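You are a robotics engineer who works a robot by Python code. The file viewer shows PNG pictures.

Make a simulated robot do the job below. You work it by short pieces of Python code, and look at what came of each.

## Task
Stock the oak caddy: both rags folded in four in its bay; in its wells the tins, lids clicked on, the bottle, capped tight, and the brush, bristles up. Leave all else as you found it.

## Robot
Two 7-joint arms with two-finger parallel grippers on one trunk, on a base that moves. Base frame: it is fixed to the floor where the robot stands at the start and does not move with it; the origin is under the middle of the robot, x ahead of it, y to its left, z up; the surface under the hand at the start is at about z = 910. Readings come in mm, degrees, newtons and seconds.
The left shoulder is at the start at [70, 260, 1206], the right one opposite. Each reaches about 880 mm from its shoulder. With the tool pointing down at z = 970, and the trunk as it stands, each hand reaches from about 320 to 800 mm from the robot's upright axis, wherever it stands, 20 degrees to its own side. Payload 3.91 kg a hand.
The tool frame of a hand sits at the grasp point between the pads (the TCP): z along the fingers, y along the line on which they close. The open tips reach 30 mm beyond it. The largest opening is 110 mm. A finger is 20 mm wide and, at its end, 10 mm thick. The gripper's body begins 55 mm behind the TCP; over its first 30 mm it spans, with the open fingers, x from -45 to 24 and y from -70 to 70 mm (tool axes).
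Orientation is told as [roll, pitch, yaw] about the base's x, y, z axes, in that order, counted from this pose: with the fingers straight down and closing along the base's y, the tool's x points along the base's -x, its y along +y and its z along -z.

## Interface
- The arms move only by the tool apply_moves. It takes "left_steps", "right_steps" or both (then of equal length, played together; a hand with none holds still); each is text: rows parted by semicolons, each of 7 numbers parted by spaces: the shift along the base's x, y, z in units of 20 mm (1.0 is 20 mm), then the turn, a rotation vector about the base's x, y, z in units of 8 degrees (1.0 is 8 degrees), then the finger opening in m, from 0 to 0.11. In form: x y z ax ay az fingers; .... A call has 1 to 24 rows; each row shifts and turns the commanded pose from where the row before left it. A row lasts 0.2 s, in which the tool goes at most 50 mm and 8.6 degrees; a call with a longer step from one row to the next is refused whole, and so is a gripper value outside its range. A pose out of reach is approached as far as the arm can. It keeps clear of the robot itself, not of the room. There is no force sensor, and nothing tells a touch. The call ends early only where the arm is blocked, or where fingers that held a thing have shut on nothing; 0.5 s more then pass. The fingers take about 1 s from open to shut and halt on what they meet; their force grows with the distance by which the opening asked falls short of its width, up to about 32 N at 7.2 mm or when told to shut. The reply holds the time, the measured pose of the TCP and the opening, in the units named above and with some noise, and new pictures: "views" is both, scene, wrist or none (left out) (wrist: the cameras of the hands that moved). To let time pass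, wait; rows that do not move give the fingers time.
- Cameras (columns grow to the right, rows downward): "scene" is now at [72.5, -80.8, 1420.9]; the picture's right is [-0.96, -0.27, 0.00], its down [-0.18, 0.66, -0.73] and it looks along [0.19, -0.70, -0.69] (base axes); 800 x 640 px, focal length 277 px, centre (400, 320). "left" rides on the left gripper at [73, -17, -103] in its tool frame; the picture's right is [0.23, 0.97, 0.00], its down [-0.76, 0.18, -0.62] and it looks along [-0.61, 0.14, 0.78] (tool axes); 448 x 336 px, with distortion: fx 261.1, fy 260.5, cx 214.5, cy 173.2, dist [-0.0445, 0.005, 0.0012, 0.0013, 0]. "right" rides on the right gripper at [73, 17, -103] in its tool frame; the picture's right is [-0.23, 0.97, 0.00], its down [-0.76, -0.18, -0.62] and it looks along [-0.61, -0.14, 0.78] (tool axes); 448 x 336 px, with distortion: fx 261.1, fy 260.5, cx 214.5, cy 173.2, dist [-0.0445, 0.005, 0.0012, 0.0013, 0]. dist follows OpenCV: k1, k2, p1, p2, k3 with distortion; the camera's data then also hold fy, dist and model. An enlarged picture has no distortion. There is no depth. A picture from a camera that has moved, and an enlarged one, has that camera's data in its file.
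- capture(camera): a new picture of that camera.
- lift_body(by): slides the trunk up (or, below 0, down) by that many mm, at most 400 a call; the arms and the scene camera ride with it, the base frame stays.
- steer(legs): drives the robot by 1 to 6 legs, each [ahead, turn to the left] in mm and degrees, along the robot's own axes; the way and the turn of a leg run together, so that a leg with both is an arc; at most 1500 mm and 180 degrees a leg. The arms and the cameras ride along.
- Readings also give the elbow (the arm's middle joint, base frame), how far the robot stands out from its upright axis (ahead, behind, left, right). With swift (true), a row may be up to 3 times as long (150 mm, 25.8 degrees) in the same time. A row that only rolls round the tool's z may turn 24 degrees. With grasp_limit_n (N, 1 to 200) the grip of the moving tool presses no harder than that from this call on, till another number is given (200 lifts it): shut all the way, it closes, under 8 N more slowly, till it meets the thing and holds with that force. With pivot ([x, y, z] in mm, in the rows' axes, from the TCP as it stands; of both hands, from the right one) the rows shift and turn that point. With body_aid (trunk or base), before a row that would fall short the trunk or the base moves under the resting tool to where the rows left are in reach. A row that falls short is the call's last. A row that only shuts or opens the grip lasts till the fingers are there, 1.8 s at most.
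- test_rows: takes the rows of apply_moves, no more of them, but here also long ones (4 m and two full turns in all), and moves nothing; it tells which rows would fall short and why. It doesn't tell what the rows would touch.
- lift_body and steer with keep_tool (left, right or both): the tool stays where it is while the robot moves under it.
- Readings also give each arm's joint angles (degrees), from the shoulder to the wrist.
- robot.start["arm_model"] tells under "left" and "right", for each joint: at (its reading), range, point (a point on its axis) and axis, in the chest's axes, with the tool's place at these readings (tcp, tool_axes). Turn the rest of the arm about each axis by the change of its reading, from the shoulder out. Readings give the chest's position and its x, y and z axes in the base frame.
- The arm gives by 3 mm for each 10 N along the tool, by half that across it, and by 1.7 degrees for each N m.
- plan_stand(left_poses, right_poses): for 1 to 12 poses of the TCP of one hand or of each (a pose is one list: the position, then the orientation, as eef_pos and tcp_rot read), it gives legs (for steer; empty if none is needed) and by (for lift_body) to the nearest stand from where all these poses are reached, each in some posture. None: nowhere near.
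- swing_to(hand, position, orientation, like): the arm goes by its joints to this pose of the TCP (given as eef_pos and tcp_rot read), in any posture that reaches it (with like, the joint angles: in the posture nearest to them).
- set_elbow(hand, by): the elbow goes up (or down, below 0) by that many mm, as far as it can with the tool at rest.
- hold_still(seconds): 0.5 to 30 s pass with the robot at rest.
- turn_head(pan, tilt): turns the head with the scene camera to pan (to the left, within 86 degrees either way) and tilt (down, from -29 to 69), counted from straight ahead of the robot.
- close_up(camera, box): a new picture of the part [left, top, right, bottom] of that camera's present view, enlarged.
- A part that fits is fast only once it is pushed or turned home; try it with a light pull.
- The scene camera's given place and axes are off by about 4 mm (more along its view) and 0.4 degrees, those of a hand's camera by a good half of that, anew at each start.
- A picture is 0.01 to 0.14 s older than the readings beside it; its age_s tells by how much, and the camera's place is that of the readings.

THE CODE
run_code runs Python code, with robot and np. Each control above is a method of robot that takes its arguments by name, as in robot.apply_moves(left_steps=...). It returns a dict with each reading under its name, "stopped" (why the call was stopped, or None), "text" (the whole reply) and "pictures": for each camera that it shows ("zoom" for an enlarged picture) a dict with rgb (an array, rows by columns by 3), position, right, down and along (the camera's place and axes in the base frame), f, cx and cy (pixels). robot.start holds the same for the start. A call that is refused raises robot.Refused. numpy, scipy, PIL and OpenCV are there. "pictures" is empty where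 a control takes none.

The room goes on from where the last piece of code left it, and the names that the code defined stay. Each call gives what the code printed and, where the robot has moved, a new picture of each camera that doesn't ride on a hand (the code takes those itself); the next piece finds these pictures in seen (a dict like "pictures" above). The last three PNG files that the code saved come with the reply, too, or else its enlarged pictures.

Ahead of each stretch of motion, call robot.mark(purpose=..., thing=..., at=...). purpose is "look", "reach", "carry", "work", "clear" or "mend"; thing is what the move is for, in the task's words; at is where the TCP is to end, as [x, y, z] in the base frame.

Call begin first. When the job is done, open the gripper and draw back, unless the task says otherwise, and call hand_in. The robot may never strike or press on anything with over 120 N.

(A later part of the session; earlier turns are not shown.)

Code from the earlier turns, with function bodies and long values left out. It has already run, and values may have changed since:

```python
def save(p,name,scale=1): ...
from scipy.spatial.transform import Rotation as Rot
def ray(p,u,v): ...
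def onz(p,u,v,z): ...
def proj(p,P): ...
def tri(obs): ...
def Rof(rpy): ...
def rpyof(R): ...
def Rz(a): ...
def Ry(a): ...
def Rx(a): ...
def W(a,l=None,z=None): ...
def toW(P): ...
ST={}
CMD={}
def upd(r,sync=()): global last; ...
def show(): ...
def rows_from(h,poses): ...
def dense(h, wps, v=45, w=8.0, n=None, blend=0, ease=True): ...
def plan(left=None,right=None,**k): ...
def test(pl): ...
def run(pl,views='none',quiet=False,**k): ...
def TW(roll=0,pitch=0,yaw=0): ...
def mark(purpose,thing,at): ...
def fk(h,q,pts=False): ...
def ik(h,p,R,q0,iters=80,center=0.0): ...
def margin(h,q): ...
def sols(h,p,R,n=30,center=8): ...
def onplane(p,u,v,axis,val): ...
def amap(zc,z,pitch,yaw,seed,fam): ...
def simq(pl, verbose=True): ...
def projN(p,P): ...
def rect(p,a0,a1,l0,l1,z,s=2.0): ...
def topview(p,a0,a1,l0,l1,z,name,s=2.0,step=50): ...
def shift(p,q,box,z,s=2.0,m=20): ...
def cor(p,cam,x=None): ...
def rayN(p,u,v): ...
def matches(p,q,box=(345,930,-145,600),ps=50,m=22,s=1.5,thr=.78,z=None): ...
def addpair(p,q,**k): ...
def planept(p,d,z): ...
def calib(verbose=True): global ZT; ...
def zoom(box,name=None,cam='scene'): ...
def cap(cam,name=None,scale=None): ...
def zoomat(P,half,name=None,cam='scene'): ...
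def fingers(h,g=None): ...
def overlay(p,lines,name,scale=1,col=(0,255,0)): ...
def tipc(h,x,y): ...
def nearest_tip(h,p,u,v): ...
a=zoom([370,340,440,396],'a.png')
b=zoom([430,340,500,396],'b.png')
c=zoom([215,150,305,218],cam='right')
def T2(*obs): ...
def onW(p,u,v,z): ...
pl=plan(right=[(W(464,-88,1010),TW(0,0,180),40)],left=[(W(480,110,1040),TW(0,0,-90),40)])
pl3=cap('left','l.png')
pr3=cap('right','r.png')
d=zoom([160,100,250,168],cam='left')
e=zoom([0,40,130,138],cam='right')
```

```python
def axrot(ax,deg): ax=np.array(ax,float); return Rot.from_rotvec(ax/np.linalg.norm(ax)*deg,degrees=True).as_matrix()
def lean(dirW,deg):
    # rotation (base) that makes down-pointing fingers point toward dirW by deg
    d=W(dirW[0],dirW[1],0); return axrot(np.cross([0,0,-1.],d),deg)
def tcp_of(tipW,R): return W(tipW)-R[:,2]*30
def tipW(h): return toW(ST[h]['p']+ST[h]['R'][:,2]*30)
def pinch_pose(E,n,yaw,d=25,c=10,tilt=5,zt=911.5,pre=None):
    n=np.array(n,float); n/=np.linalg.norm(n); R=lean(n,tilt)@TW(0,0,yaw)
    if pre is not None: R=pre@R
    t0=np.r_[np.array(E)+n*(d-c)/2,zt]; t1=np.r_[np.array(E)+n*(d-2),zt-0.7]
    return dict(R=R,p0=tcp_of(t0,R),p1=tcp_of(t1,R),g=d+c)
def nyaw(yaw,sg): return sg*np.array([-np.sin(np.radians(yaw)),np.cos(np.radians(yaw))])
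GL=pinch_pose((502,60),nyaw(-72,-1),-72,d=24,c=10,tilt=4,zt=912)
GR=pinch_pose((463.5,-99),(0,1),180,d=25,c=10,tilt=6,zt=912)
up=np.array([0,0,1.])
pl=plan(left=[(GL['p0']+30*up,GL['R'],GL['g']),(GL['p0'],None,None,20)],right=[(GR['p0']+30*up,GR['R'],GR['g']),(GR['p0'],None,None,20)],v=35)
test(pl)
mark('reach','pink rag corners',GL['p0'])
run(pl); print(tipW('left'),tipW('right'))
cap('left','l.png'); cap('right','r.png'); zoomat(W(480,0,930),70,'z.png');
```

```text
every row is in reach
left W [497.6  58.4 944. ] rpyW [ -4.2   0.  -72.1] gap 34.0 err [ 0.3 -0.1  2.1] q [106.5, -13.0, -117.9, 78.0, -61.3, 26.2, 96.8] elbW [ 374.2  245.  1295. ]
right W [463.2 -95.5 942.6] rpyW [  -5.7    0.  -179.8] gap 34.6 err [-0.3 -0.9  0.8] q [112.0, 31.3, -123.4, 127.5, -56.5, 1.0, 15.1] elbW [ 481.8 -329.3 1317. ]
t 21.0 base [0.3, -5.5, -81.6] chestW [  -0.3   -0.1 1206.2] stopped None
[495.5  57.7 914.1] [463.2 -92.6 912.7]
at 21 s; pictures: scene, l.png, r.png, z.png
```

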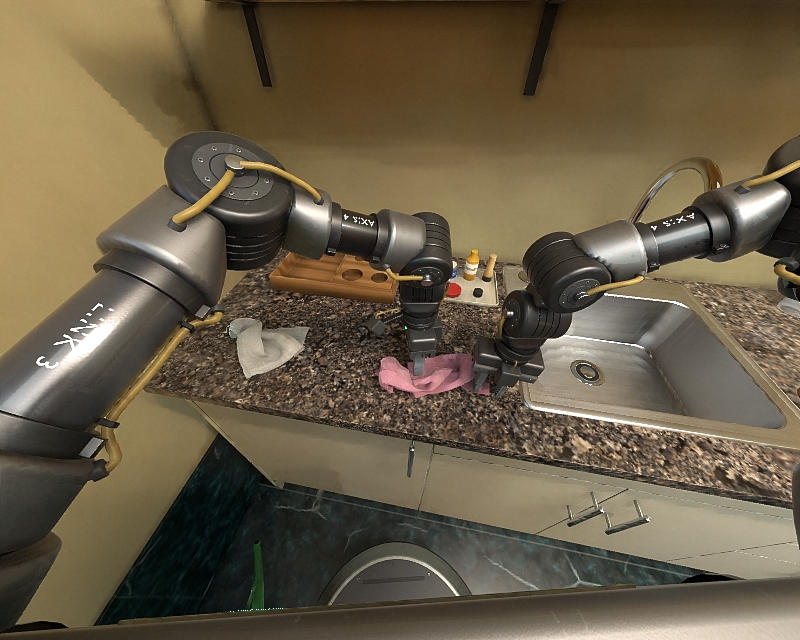

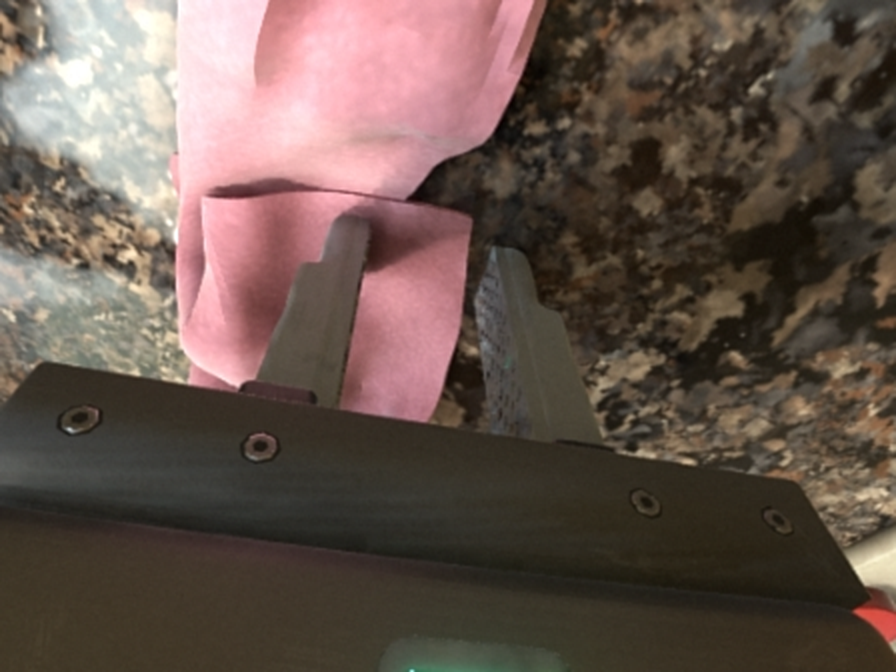

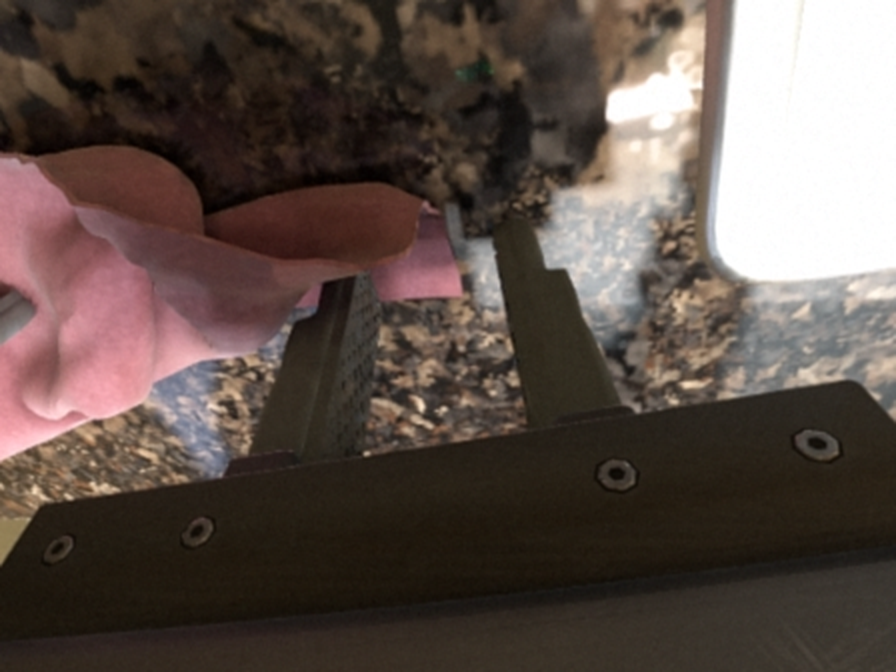

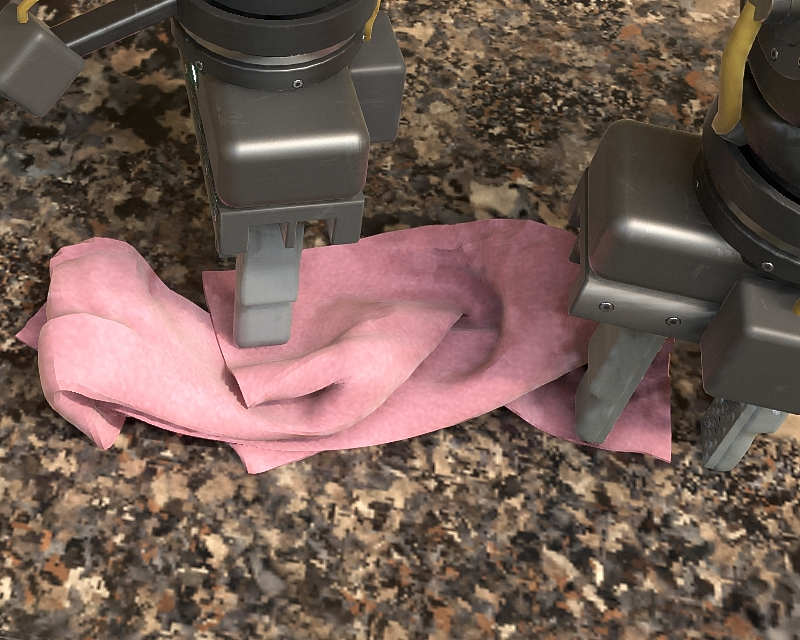

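```python
def close_rows(G,dz0=0,dz1=0,n=4):
    out=[]
    for i in range(1,n+1):
        s=i/n; out.append((G['p0']+(G['p1']-G['p0'])*s+up*(dz0+(dz1-dz0)*s),G['R'],G['g']*(1-s)))
    return out+[out[-1]]
mark('work','pink rag (pinch corners)',GL['p1'])
run({'left':close_rows(GL,0.5,1.5),'right':close_rows(GR,-1,-0.5)}); print(tipW('left'),tipW('right'))
cap('left','l.png'); cap('right','r.png'); zoomat(W(480,0,930),70,'z.png');
```

```text
left W [484.1  53.8 944.6] rpyW [ -4.   -0.1 -71.9] gap 2.5 err [ 1.  -0.   1.9] q [107.2, -12.6, -117.4, 82.0, -60.1, 24.8, 100.5] elbW [ 373.1  246.9 1301. ]
right W [463.1 -80.1 941.7] rpyW [  -5.8    0.  -179.8] gap 0.0 err [-0.4 -0.9  1.1] q [111.2, 29.1, -122.5, 126.4, -56.3, 1.1, 16.5] elbW [ 485.3 -313.9 1316. ]
t 22.3 base [0.3, -5.5, -81.6] chestW [   0.1    0.4 1206.7] stopped None
[482.1  53.1 914.7] [463.1 -77.1 911.9]
at 22 s; pictures: scene, l.png, r.png, z.png
```

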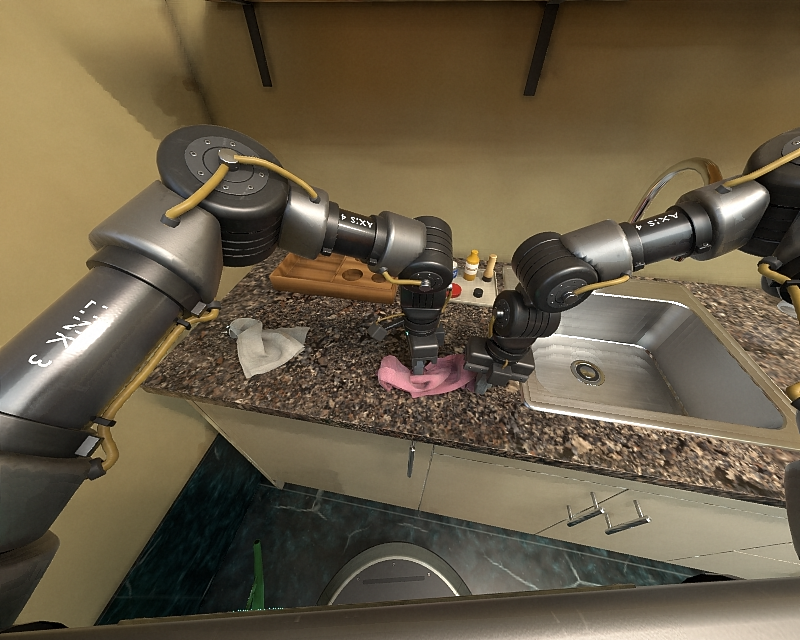

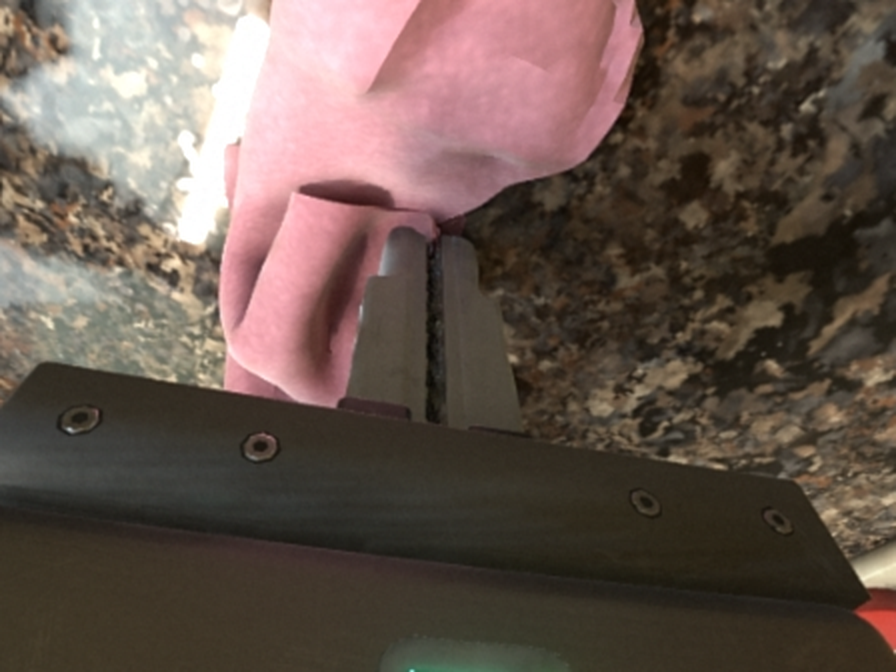

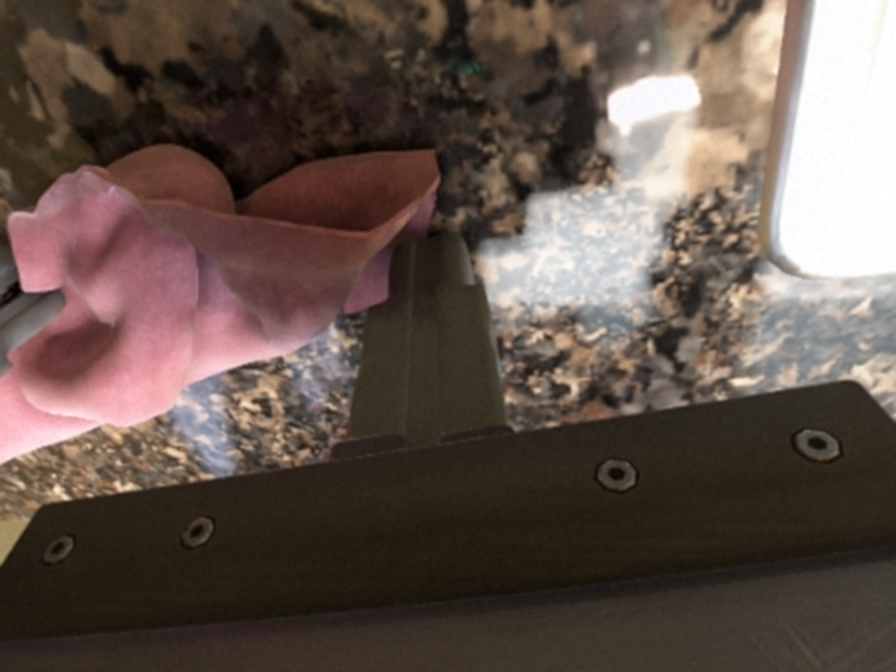

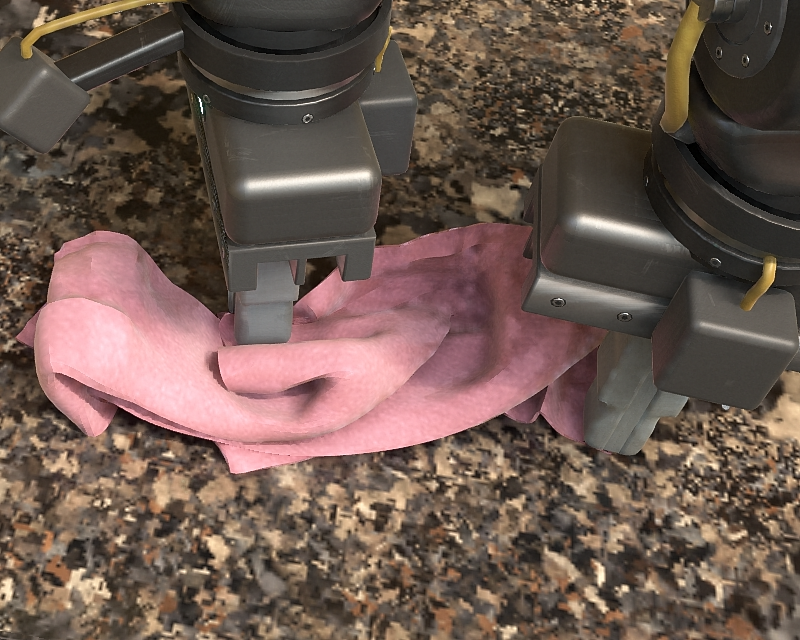

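```python
save(zoom([175,85,255,145],cam='left'),'l.png',2); save(zoom([160,85,260,160],cam='right'),'r.png',2)
save(zoom([0,90,90,190],cam='right'),'z.png',2)
```

```text
at 22 s; pictures: l.png, r.png, z.png
```

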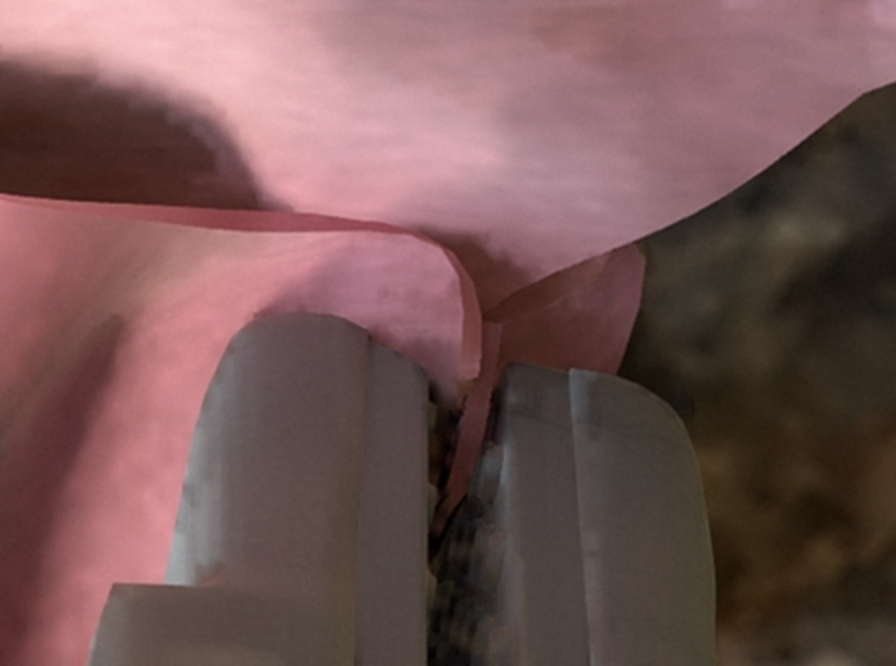

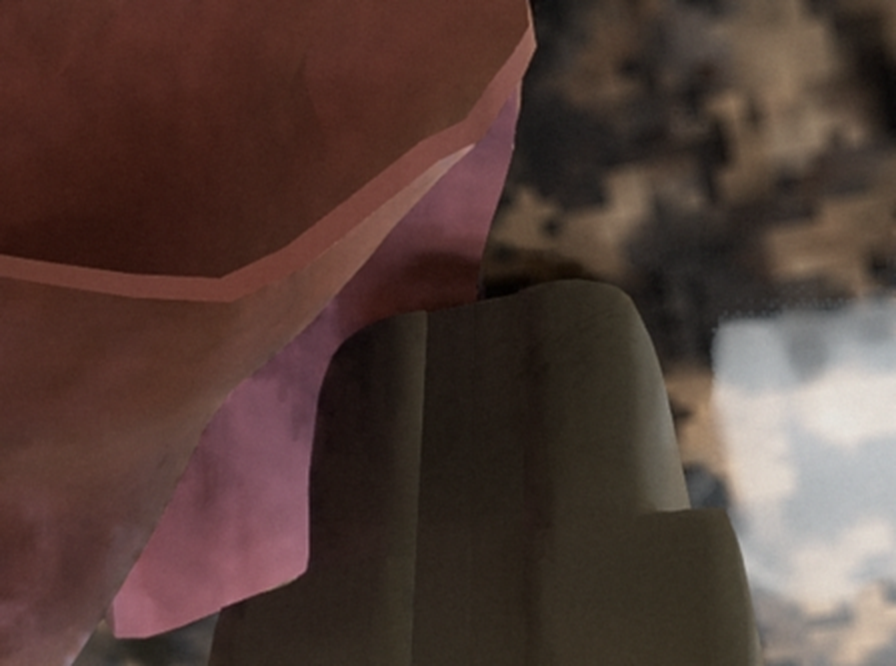

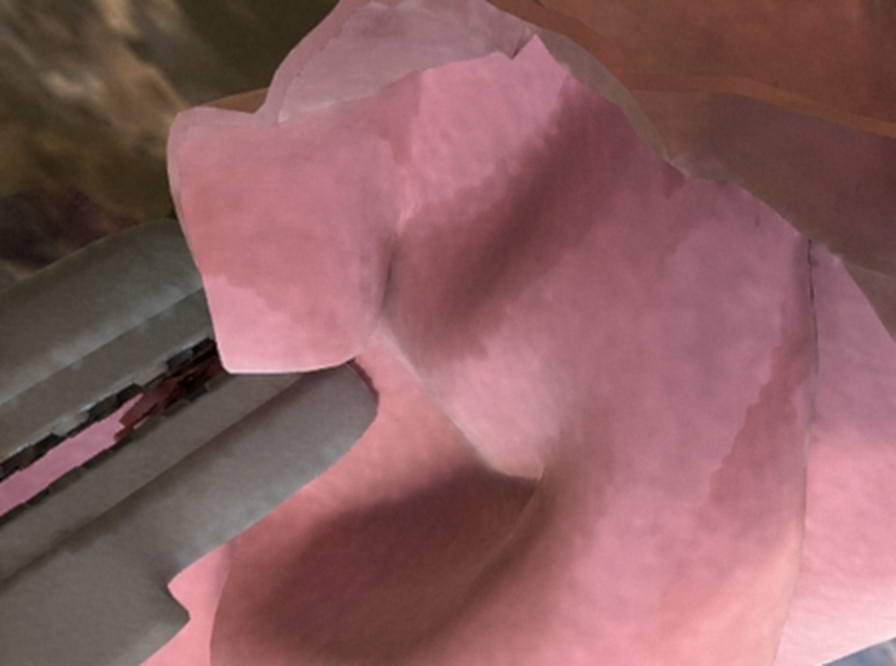

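```python
GR=pinch_pose((463,-77),(0,1),180,d=25,c=9,tilt=2,zt=909.5)
mark('mend','pink rag corner',GR['p0'])
p_now=CMD['right']['p']
run({'right':[(p_now+up*6,CMD['right']['R'],0),(GR['p0']+up*12,lean((0,1),4)@TW(0,0,180),18),(GR['p0']+up*12,GR['R'],GR['g'])]})
p=cap('right','r.png'); z=zoomat(W(470,-50,920),45,'z.png')
```

```text
left W [484.   53.5 944.5] rpyW [ -4.1  -0.1 -72. ] gap 2.5 err [ 0.9 -0.3  1.8] q [107.2, -12.6, -117.4, 82.1, -60.1, 24.8, 100.5] elbW [ 373.1  246.9 1301. ]
right W [462.4 -71.  952.1] rpyW [  -2.     0.  -179.7] gap 34.0 err [-0.6 -1.   0.6] q [112.8, 24.8, -121.7, 125.0, -58.9, 4.5, 19.4] elbW [ 485.7 -286.8 1329. ]
t 23.7 base [0.3, -5.5, -81.6] chestW [   0.1   -0.1 1206.7] stopped None
at 24 s; pictures: scene, r.png, z.png
```

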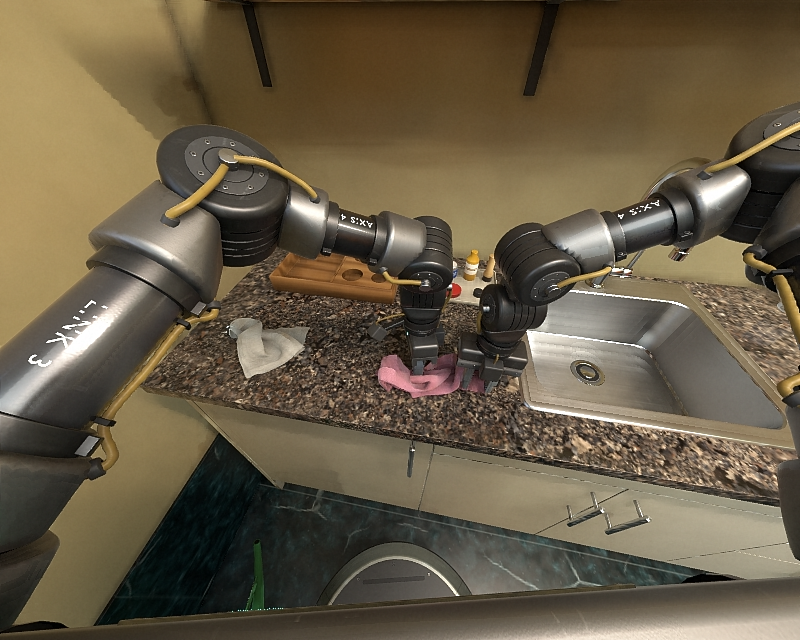

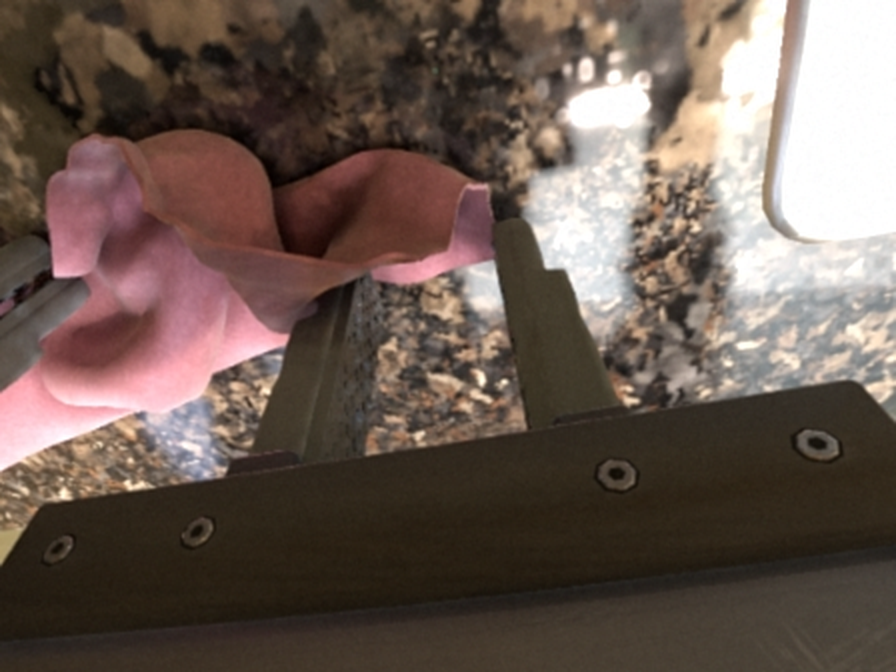

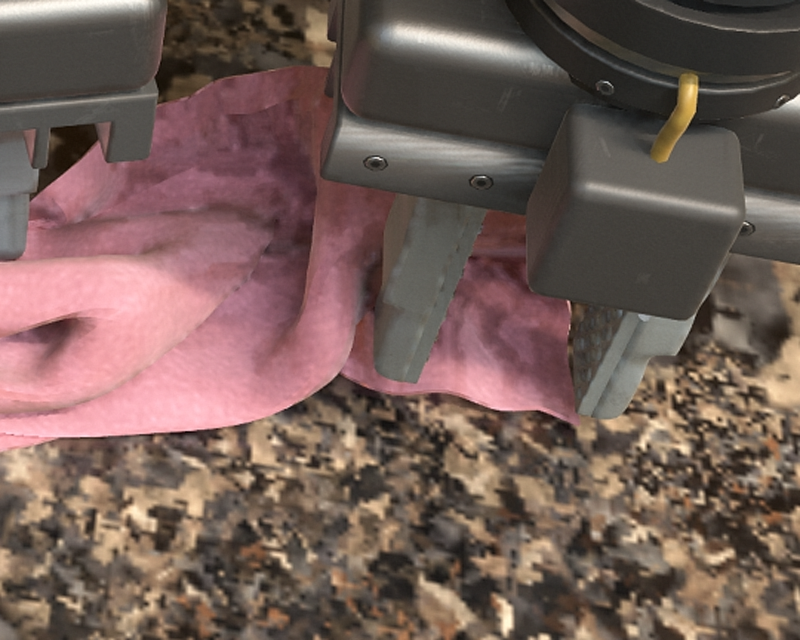

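```python
P=onW(z,581,429,915); print(P,T2((z,581,429),(p,499/2,259/2)))
GR=pinch_pose((P[0]+12,P[1]),(0,1),180,d=27,c=7,tilt=2,zt=909.5)
GR['p1']=GR['p0']+(GR['p1']-GR['p0'])*0.4
run({'right':[(GR['p0']+up*11,GR['R'],GR['g']),(GR['p0']+up*3,GR['R'],GR['g']),(GR['p0'],GR['R'],GR['g'])]}); print(tipW('right'))
cap('right','r.png'); z=zoomat(W(470,-50,920),45,'z.png')
```

```text
[453.5 -91.2 915. ] (array([455.1, -90.1, 912.9]), array([1.6, 1.6]))
left W [483.9  53.7 944.5] rpyW [ -4.1  -0.1 -72. ] gap 2.5 err [ 0.8 -0.1  1.8] q [107.2, -12.6, -117.4, 82.1, -60.1, 24.8, 100.5] elbW [ 373.1  246.9 1301. ]
right W [465.7 -82.7 941. ] rpyW [  -2.     0.  -179.7] gap 34.0 err [ 0.1 -0.5  1.5] q [112.3, 26.1, -123.9, 125.0, -57.7, 2.9, 17.5] elbW [ 486.6 -295.7 1323. ]
t 24.5 base [0.3, -5.5, -81.6] chestW [   0.2    0.4 1206.5] stopped None
[465.7 -81.7 911. ]
at 25 s; pictures: scene, r.png, z.png
```

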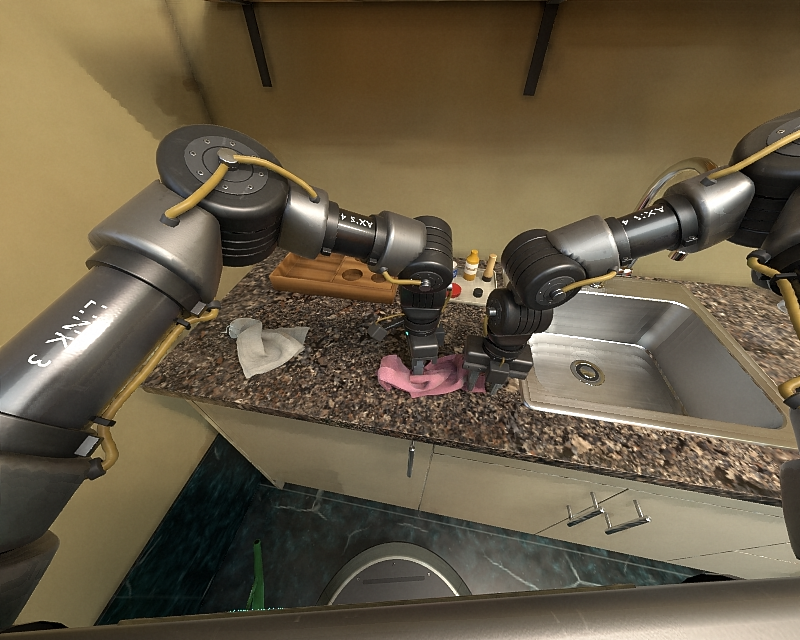

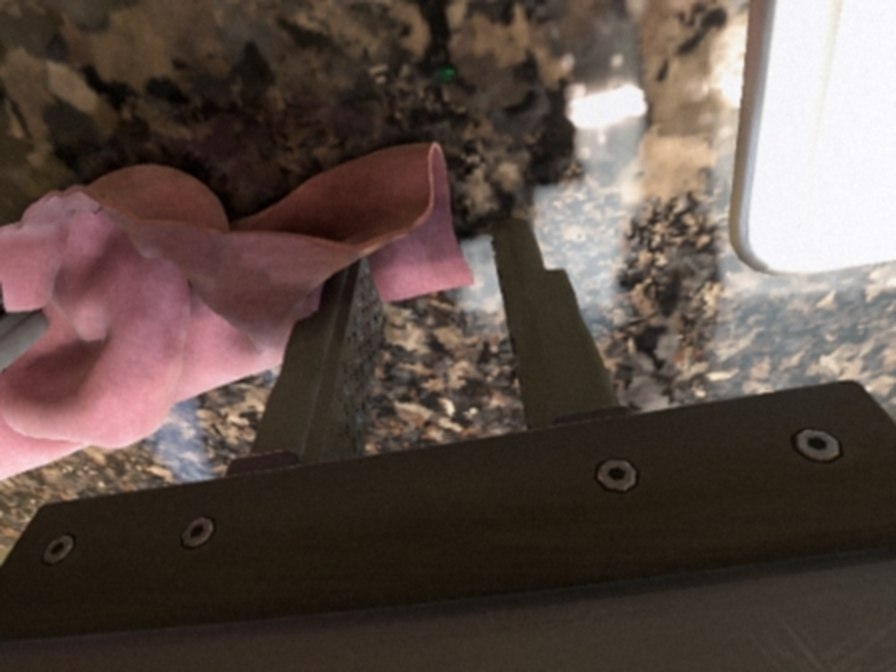

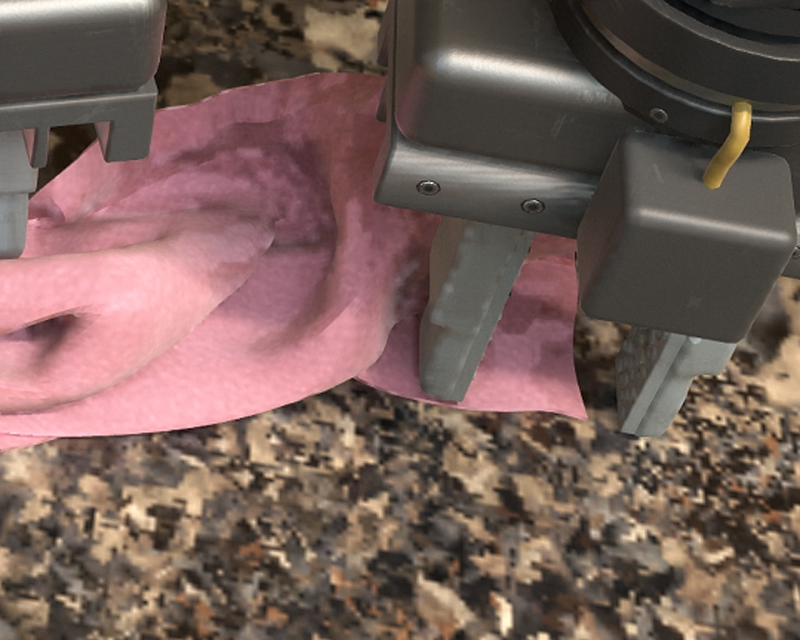

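```python
mark('work','pink rag (pinch corner)',GR['p1'])
run({'right':close_rows(GR,-2,-1)}); print(tipW('right'))
save(zoom([160,85,260,160],cam='right'),'r.png',2); z=zoomat(W(470,-50,920),45,'z.png')
```

```text
left W [483.4  53.5 944.6] rpyW [ -4.   -0.1 -72. ] gap 2.5 err [ 0.3 -0.4  1.9] q [107.2, -12.6, -117.4, 82.1, -60.1, 24.8, 100.5] elbW [ 373.1  246.9 1300. ]
right W [465.  -77.  941.2] rpyW [ -1.9   0.3 180. ] gap 2.3 err [-0.5 -0.8  3. ] q [112.1, 25.1, -123.5, 124.6, -57.9, 2.9, 18.5] elbW [ 487.9 -288.6 1324. ]
t 25.7 base [0.3, -5.5, -81.6] chestW [  -0.6    0.  1206.4] stopped None
[465.2 -76.  911.2]
at 26 s; pictures: scene, r.png, z.png
```

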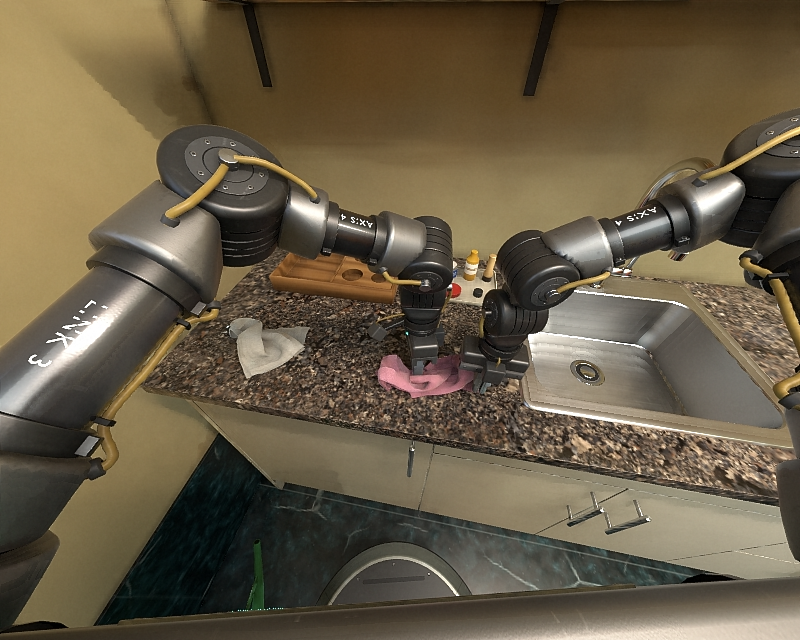

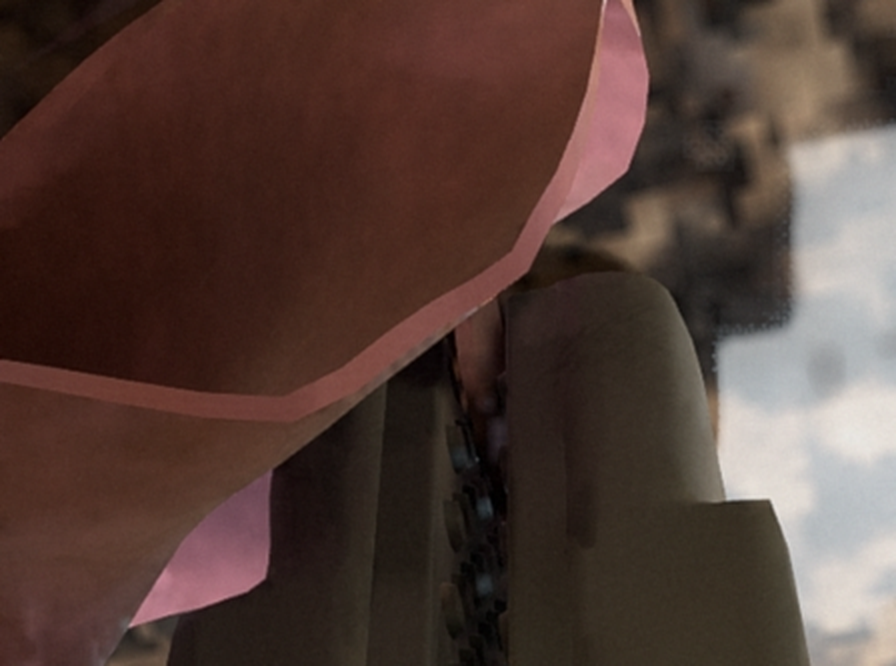

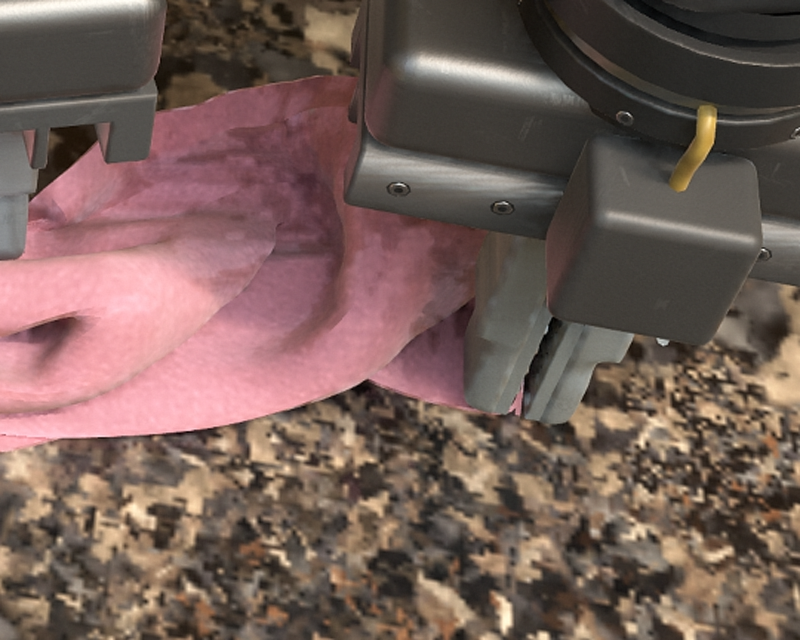

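```python
RL=TW(0,0,-90); RR=TW(0,0,270)
pl=plan(left=[(tcp_of((485,95,970),RL),TW(0,0,-76),0),(tcp_of((470,195,1190),RL),RL,0)],
        right=[(tcp_of((467,-72,965),RL),TW(0,0,192),0),(tcp_of((470,5,1190),RR),RR,0)],v=30,blend=1)
print(len(pl['left'])); test(pl)
mark('work','pink rag (spread)',pl['left'][-1][0])
run(pl)
cap('left','l.png'); cap('right','r.png'); z=zoomat(W(470,100,1080),190,'z.png')
```

```text
13
every row is in reach
left W [ 470.3  195.1 1220.5] rpyW [  0.2   0.1 -89.7] gap 2.3 err [0.3 0.1 0.5] q [140.2, 5.1, -118.1, 88.5, -69.7, 50.3, 66.3] elbW [ 250.9  336.6 1488. ]
right W [ 470.     4.6 1219.6] rpyW [  0.   -0.1 -89.9] gap 2.3 err [ 0.  -0.4 -0.4] q [144.9, 12.2, -117.3, 103.0, -64.2, 48.9, -77.2] elbW [ 364.  -233.2 1504. ]
t 28.9 base [0.3, -5.5, -81.6] chestW [   0.8   -0.  1205.3] stopped None
at 31 s; pictures: scene, l.png, r.png, z.png
```

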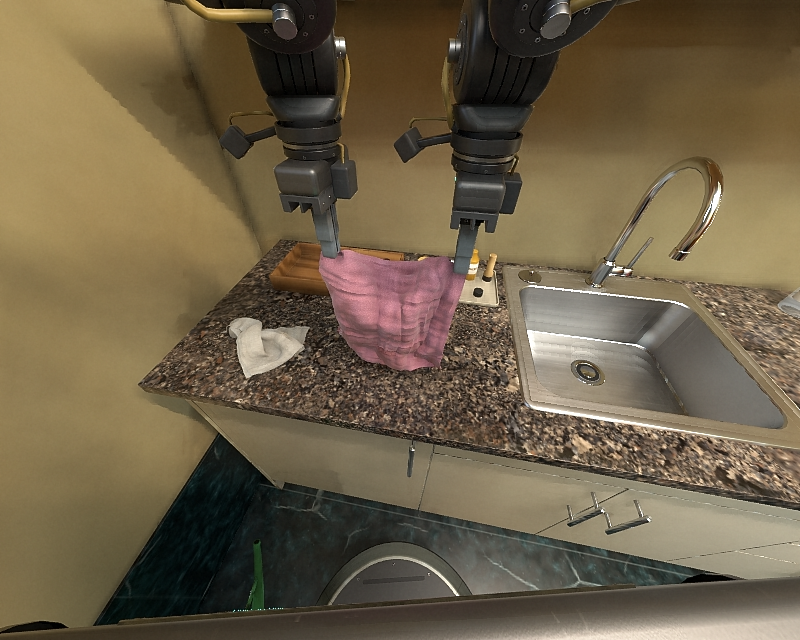

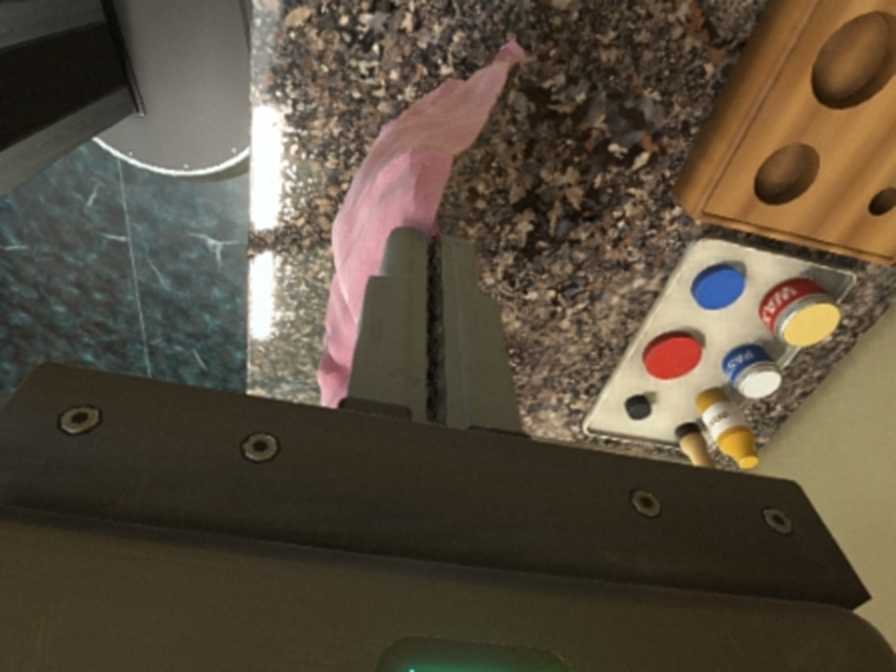

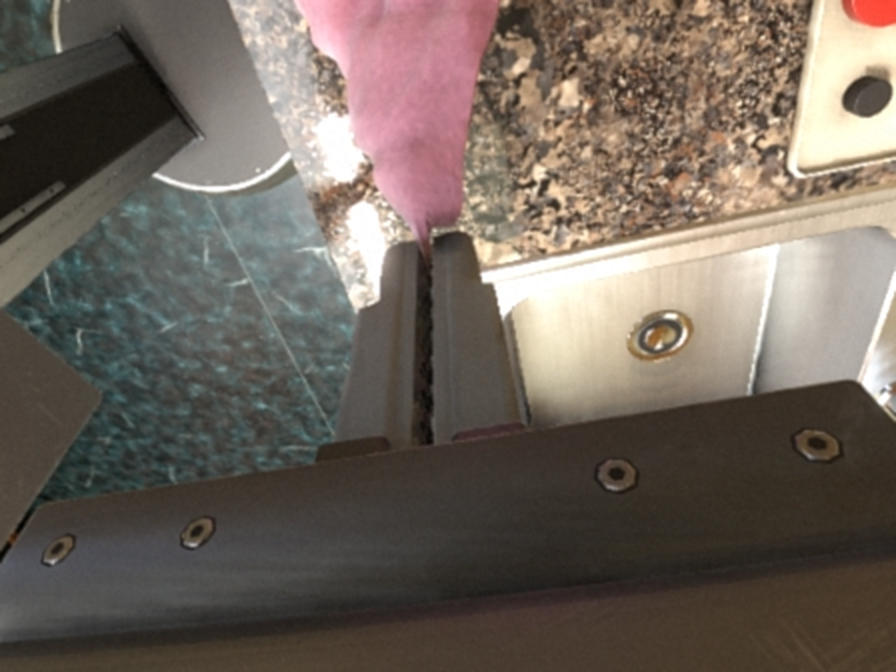

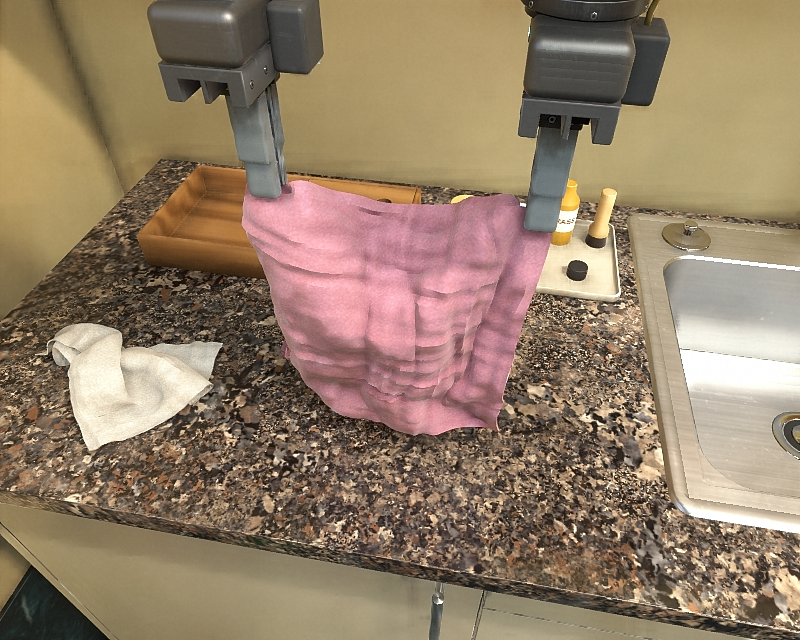

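```python
pl4=cap('left'); pr4=cap('right'); zh=z
tl4=zoom([285,110,430,240],cam='left'); cl4=zoom([330,0,448,135],cam='left')
print('BL',T2((z,284,356),(pl4,513/2,38/2)))
for aa in(450,470,490): print('BR',onplane(z,497,431,0,aa))
z2=zoom([305,235,475,371],'z.png')
lz=zoom([170,0,290,130],cam='left'); save(lz,'l.png',2)
```

```text
BL (array([514.1, 234.4, 961.4]), array([0.5, 0.5]))
BR [450.    7.7 978.8]
BR [470.    6.5 951.7]
BR [490.    5.2 924.5]
at 31 s; pictures: z.png, l.png
```

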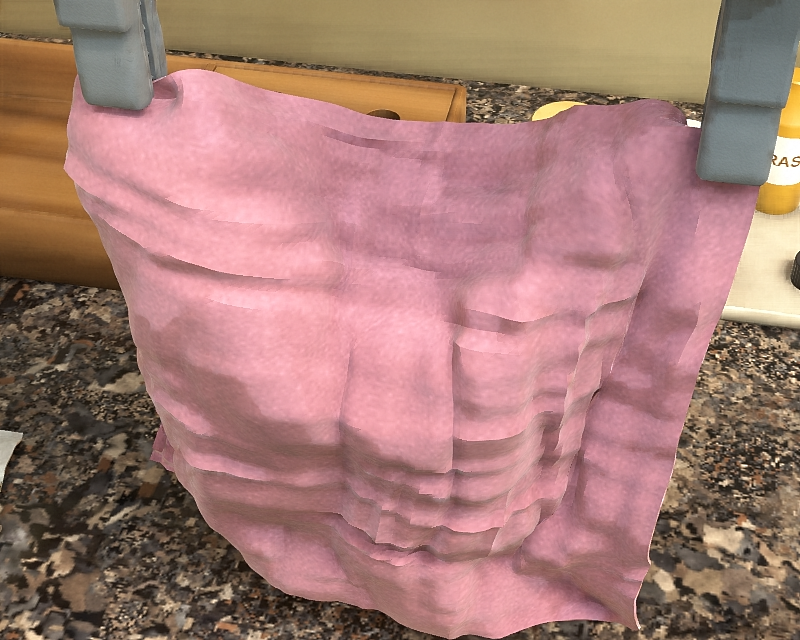

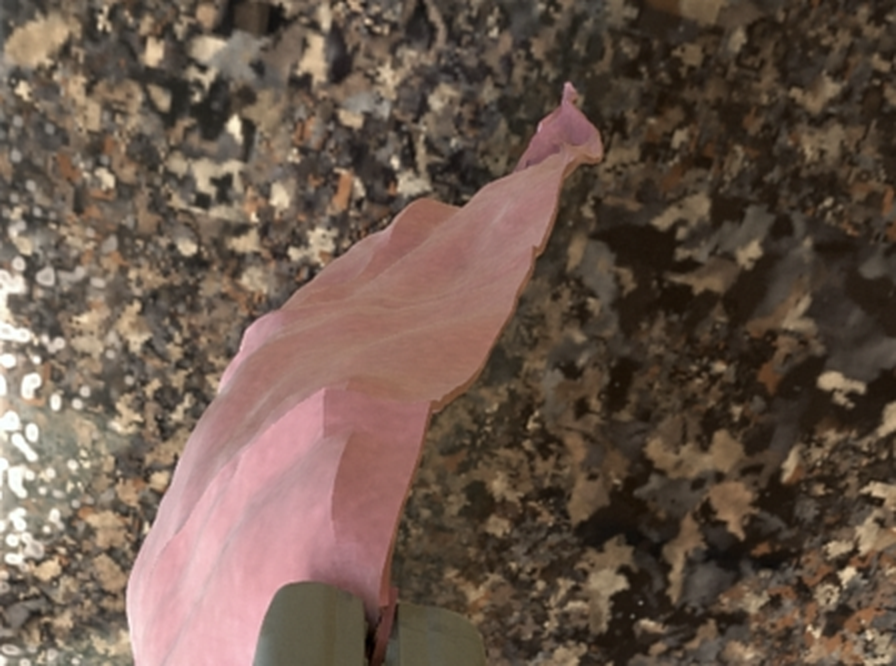

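```python
def two(a,z,lc,w,pitch=0,g=0,v=None,yaw=0):
    RLl=lean((1,0),pitch)@TW(0,0,-90+yaw); 
    d=np.array([-np.sin(np.radians(yaw)),np.cos(np.radians(yaw)),0])*w/2; c=np.array([a,lc,z],float)
    f=lambda t:(tcp_of(t,RLl),RLl,g)+((v,) if v else ())
    return f(c+d),f(c-d)
def plan2(wps,**k): return plan(left=[w[0] for w in wps],right=[w[1] for w in wps],**k)
pl=plan2([two(325,1160,108,224)],v=30)
test(pl)
mark('work','pink rag (lay flat)',pl['left'][-1][0])
run(pl)
pl5=cap('left','l.png'); cap('right','r.png'); z=zoomat(W(330,108,1060),190,'z.png')
```

```text
every row is in reach
left W [ 324.8  220.8 1190.6] rpyW [  0.    0.  -90.1] gap 2.3 err [-0.2  0.8  0.6] q [142.3, 23.0, -103.3, 126.4, -65.4, 42.9, 93.4] elbW [ 196.7  439.9 1487. ]
right W [ 324.3   -4.5 1189.6] rpyW [  0.1  -0.1 -90. ] gap 2.3 err [-0.7 -0.5 -0.4] q [145.5, 15.8, -98.6, 130.8, -55.3, 43.6, -41.3] elbW [ 356.1 -255.  1511. ]
t 32.5 base [0.3, -5.5, -81.6] chestW [   0.3    0.3 1206.4] stopped None
at 35 s; pictures: scene, l.png, r.png, z.png
```

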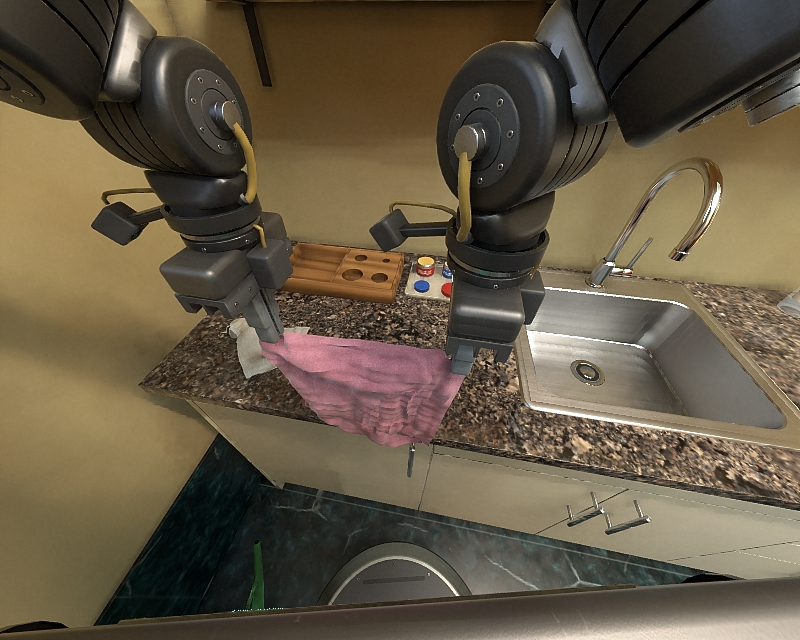

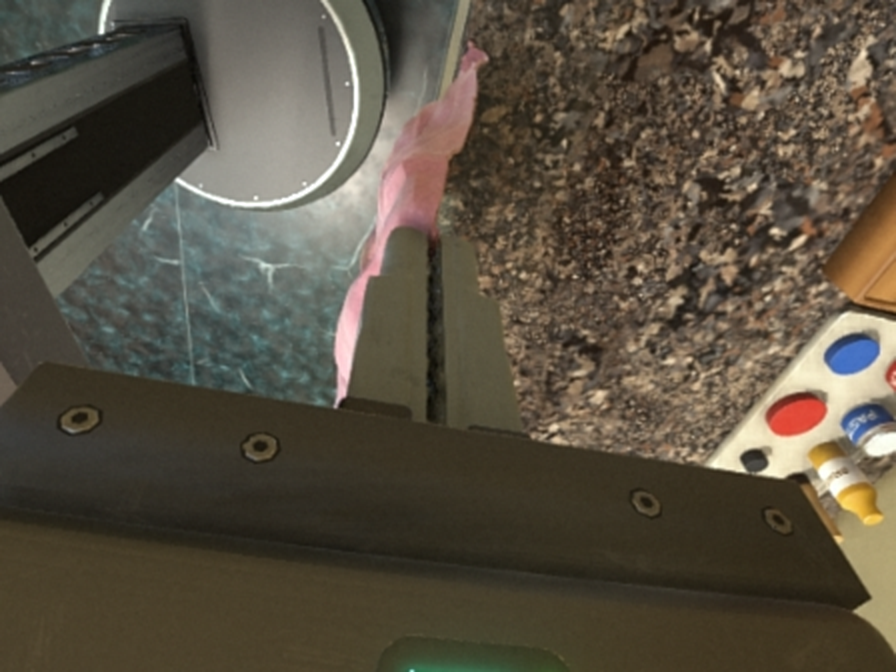

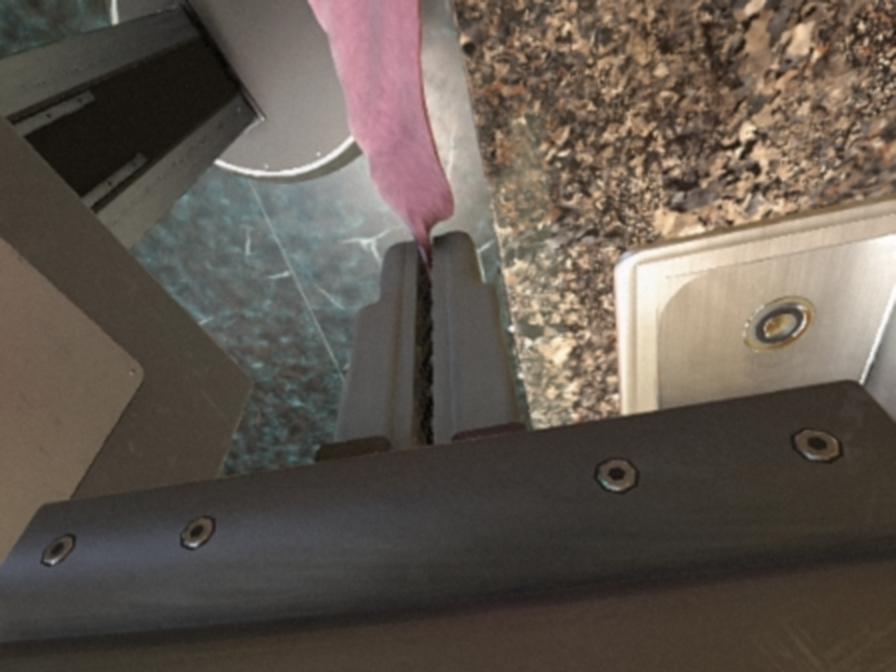

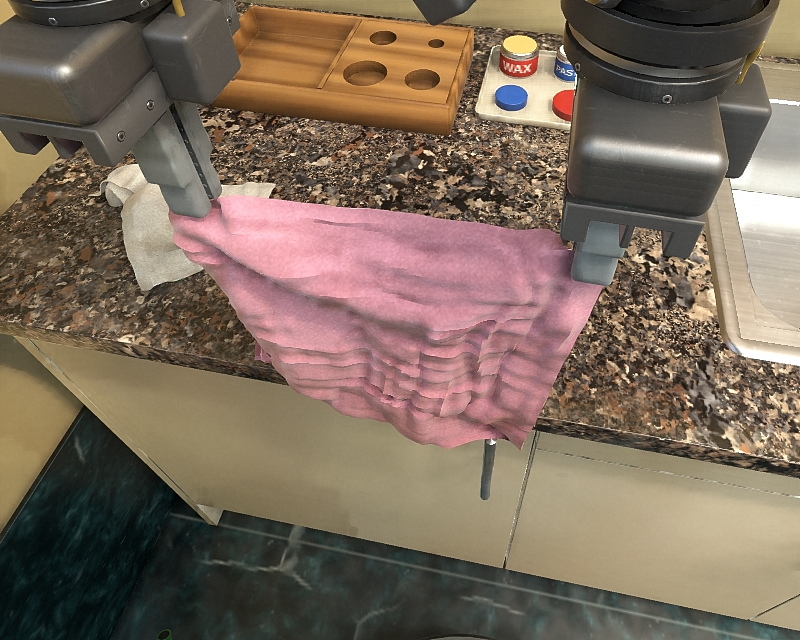

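```python
pl=plan2([two(320,1122,108,225),two(400,1085,108,226),two(470,1040,108,226),two(540,975,108,226,pitch=3),two(615,925,108,226,pitch=6)],v=28,blend=1)
print(len(pl['left'])); t=test(pl)
if 'every row' in t['text']:
    run(pl)
    pl5=cap('left','l.png'); z=zoomat(W(500,108,915),140,'z.png'); topview(z,330,680,-60,290,912,'t.png',s=2.5)
```

```text
16
every row is in reach
left W [611.5 220.9 955.9] rpyW [  6.1   0.1 -90. ] gap 2.3 err [-0.3 -0.1  1.1] q [105.8, -1.7, -126.9, 64.3, -58.1, 24.8, 56.3] elbW [ 371.8  322.1 1291. ]
right W [611.   -5.7 955.2] rpyW [  6.    0.  -89.9] gap 2.3 err [-0.9 -0.7  0.4] q [111.1, 11.5, -127.9, 88.8, -57.0, 15.3, -89.7] elbW [ 489.4 -200.  1323. ]
t 39.2 base [0.3, -5.5, -81.6] chestW [  -0.1   -0.2 1205.8] stopped None
at 39 s; pictures: scene, l.png, z.png, t.png
```

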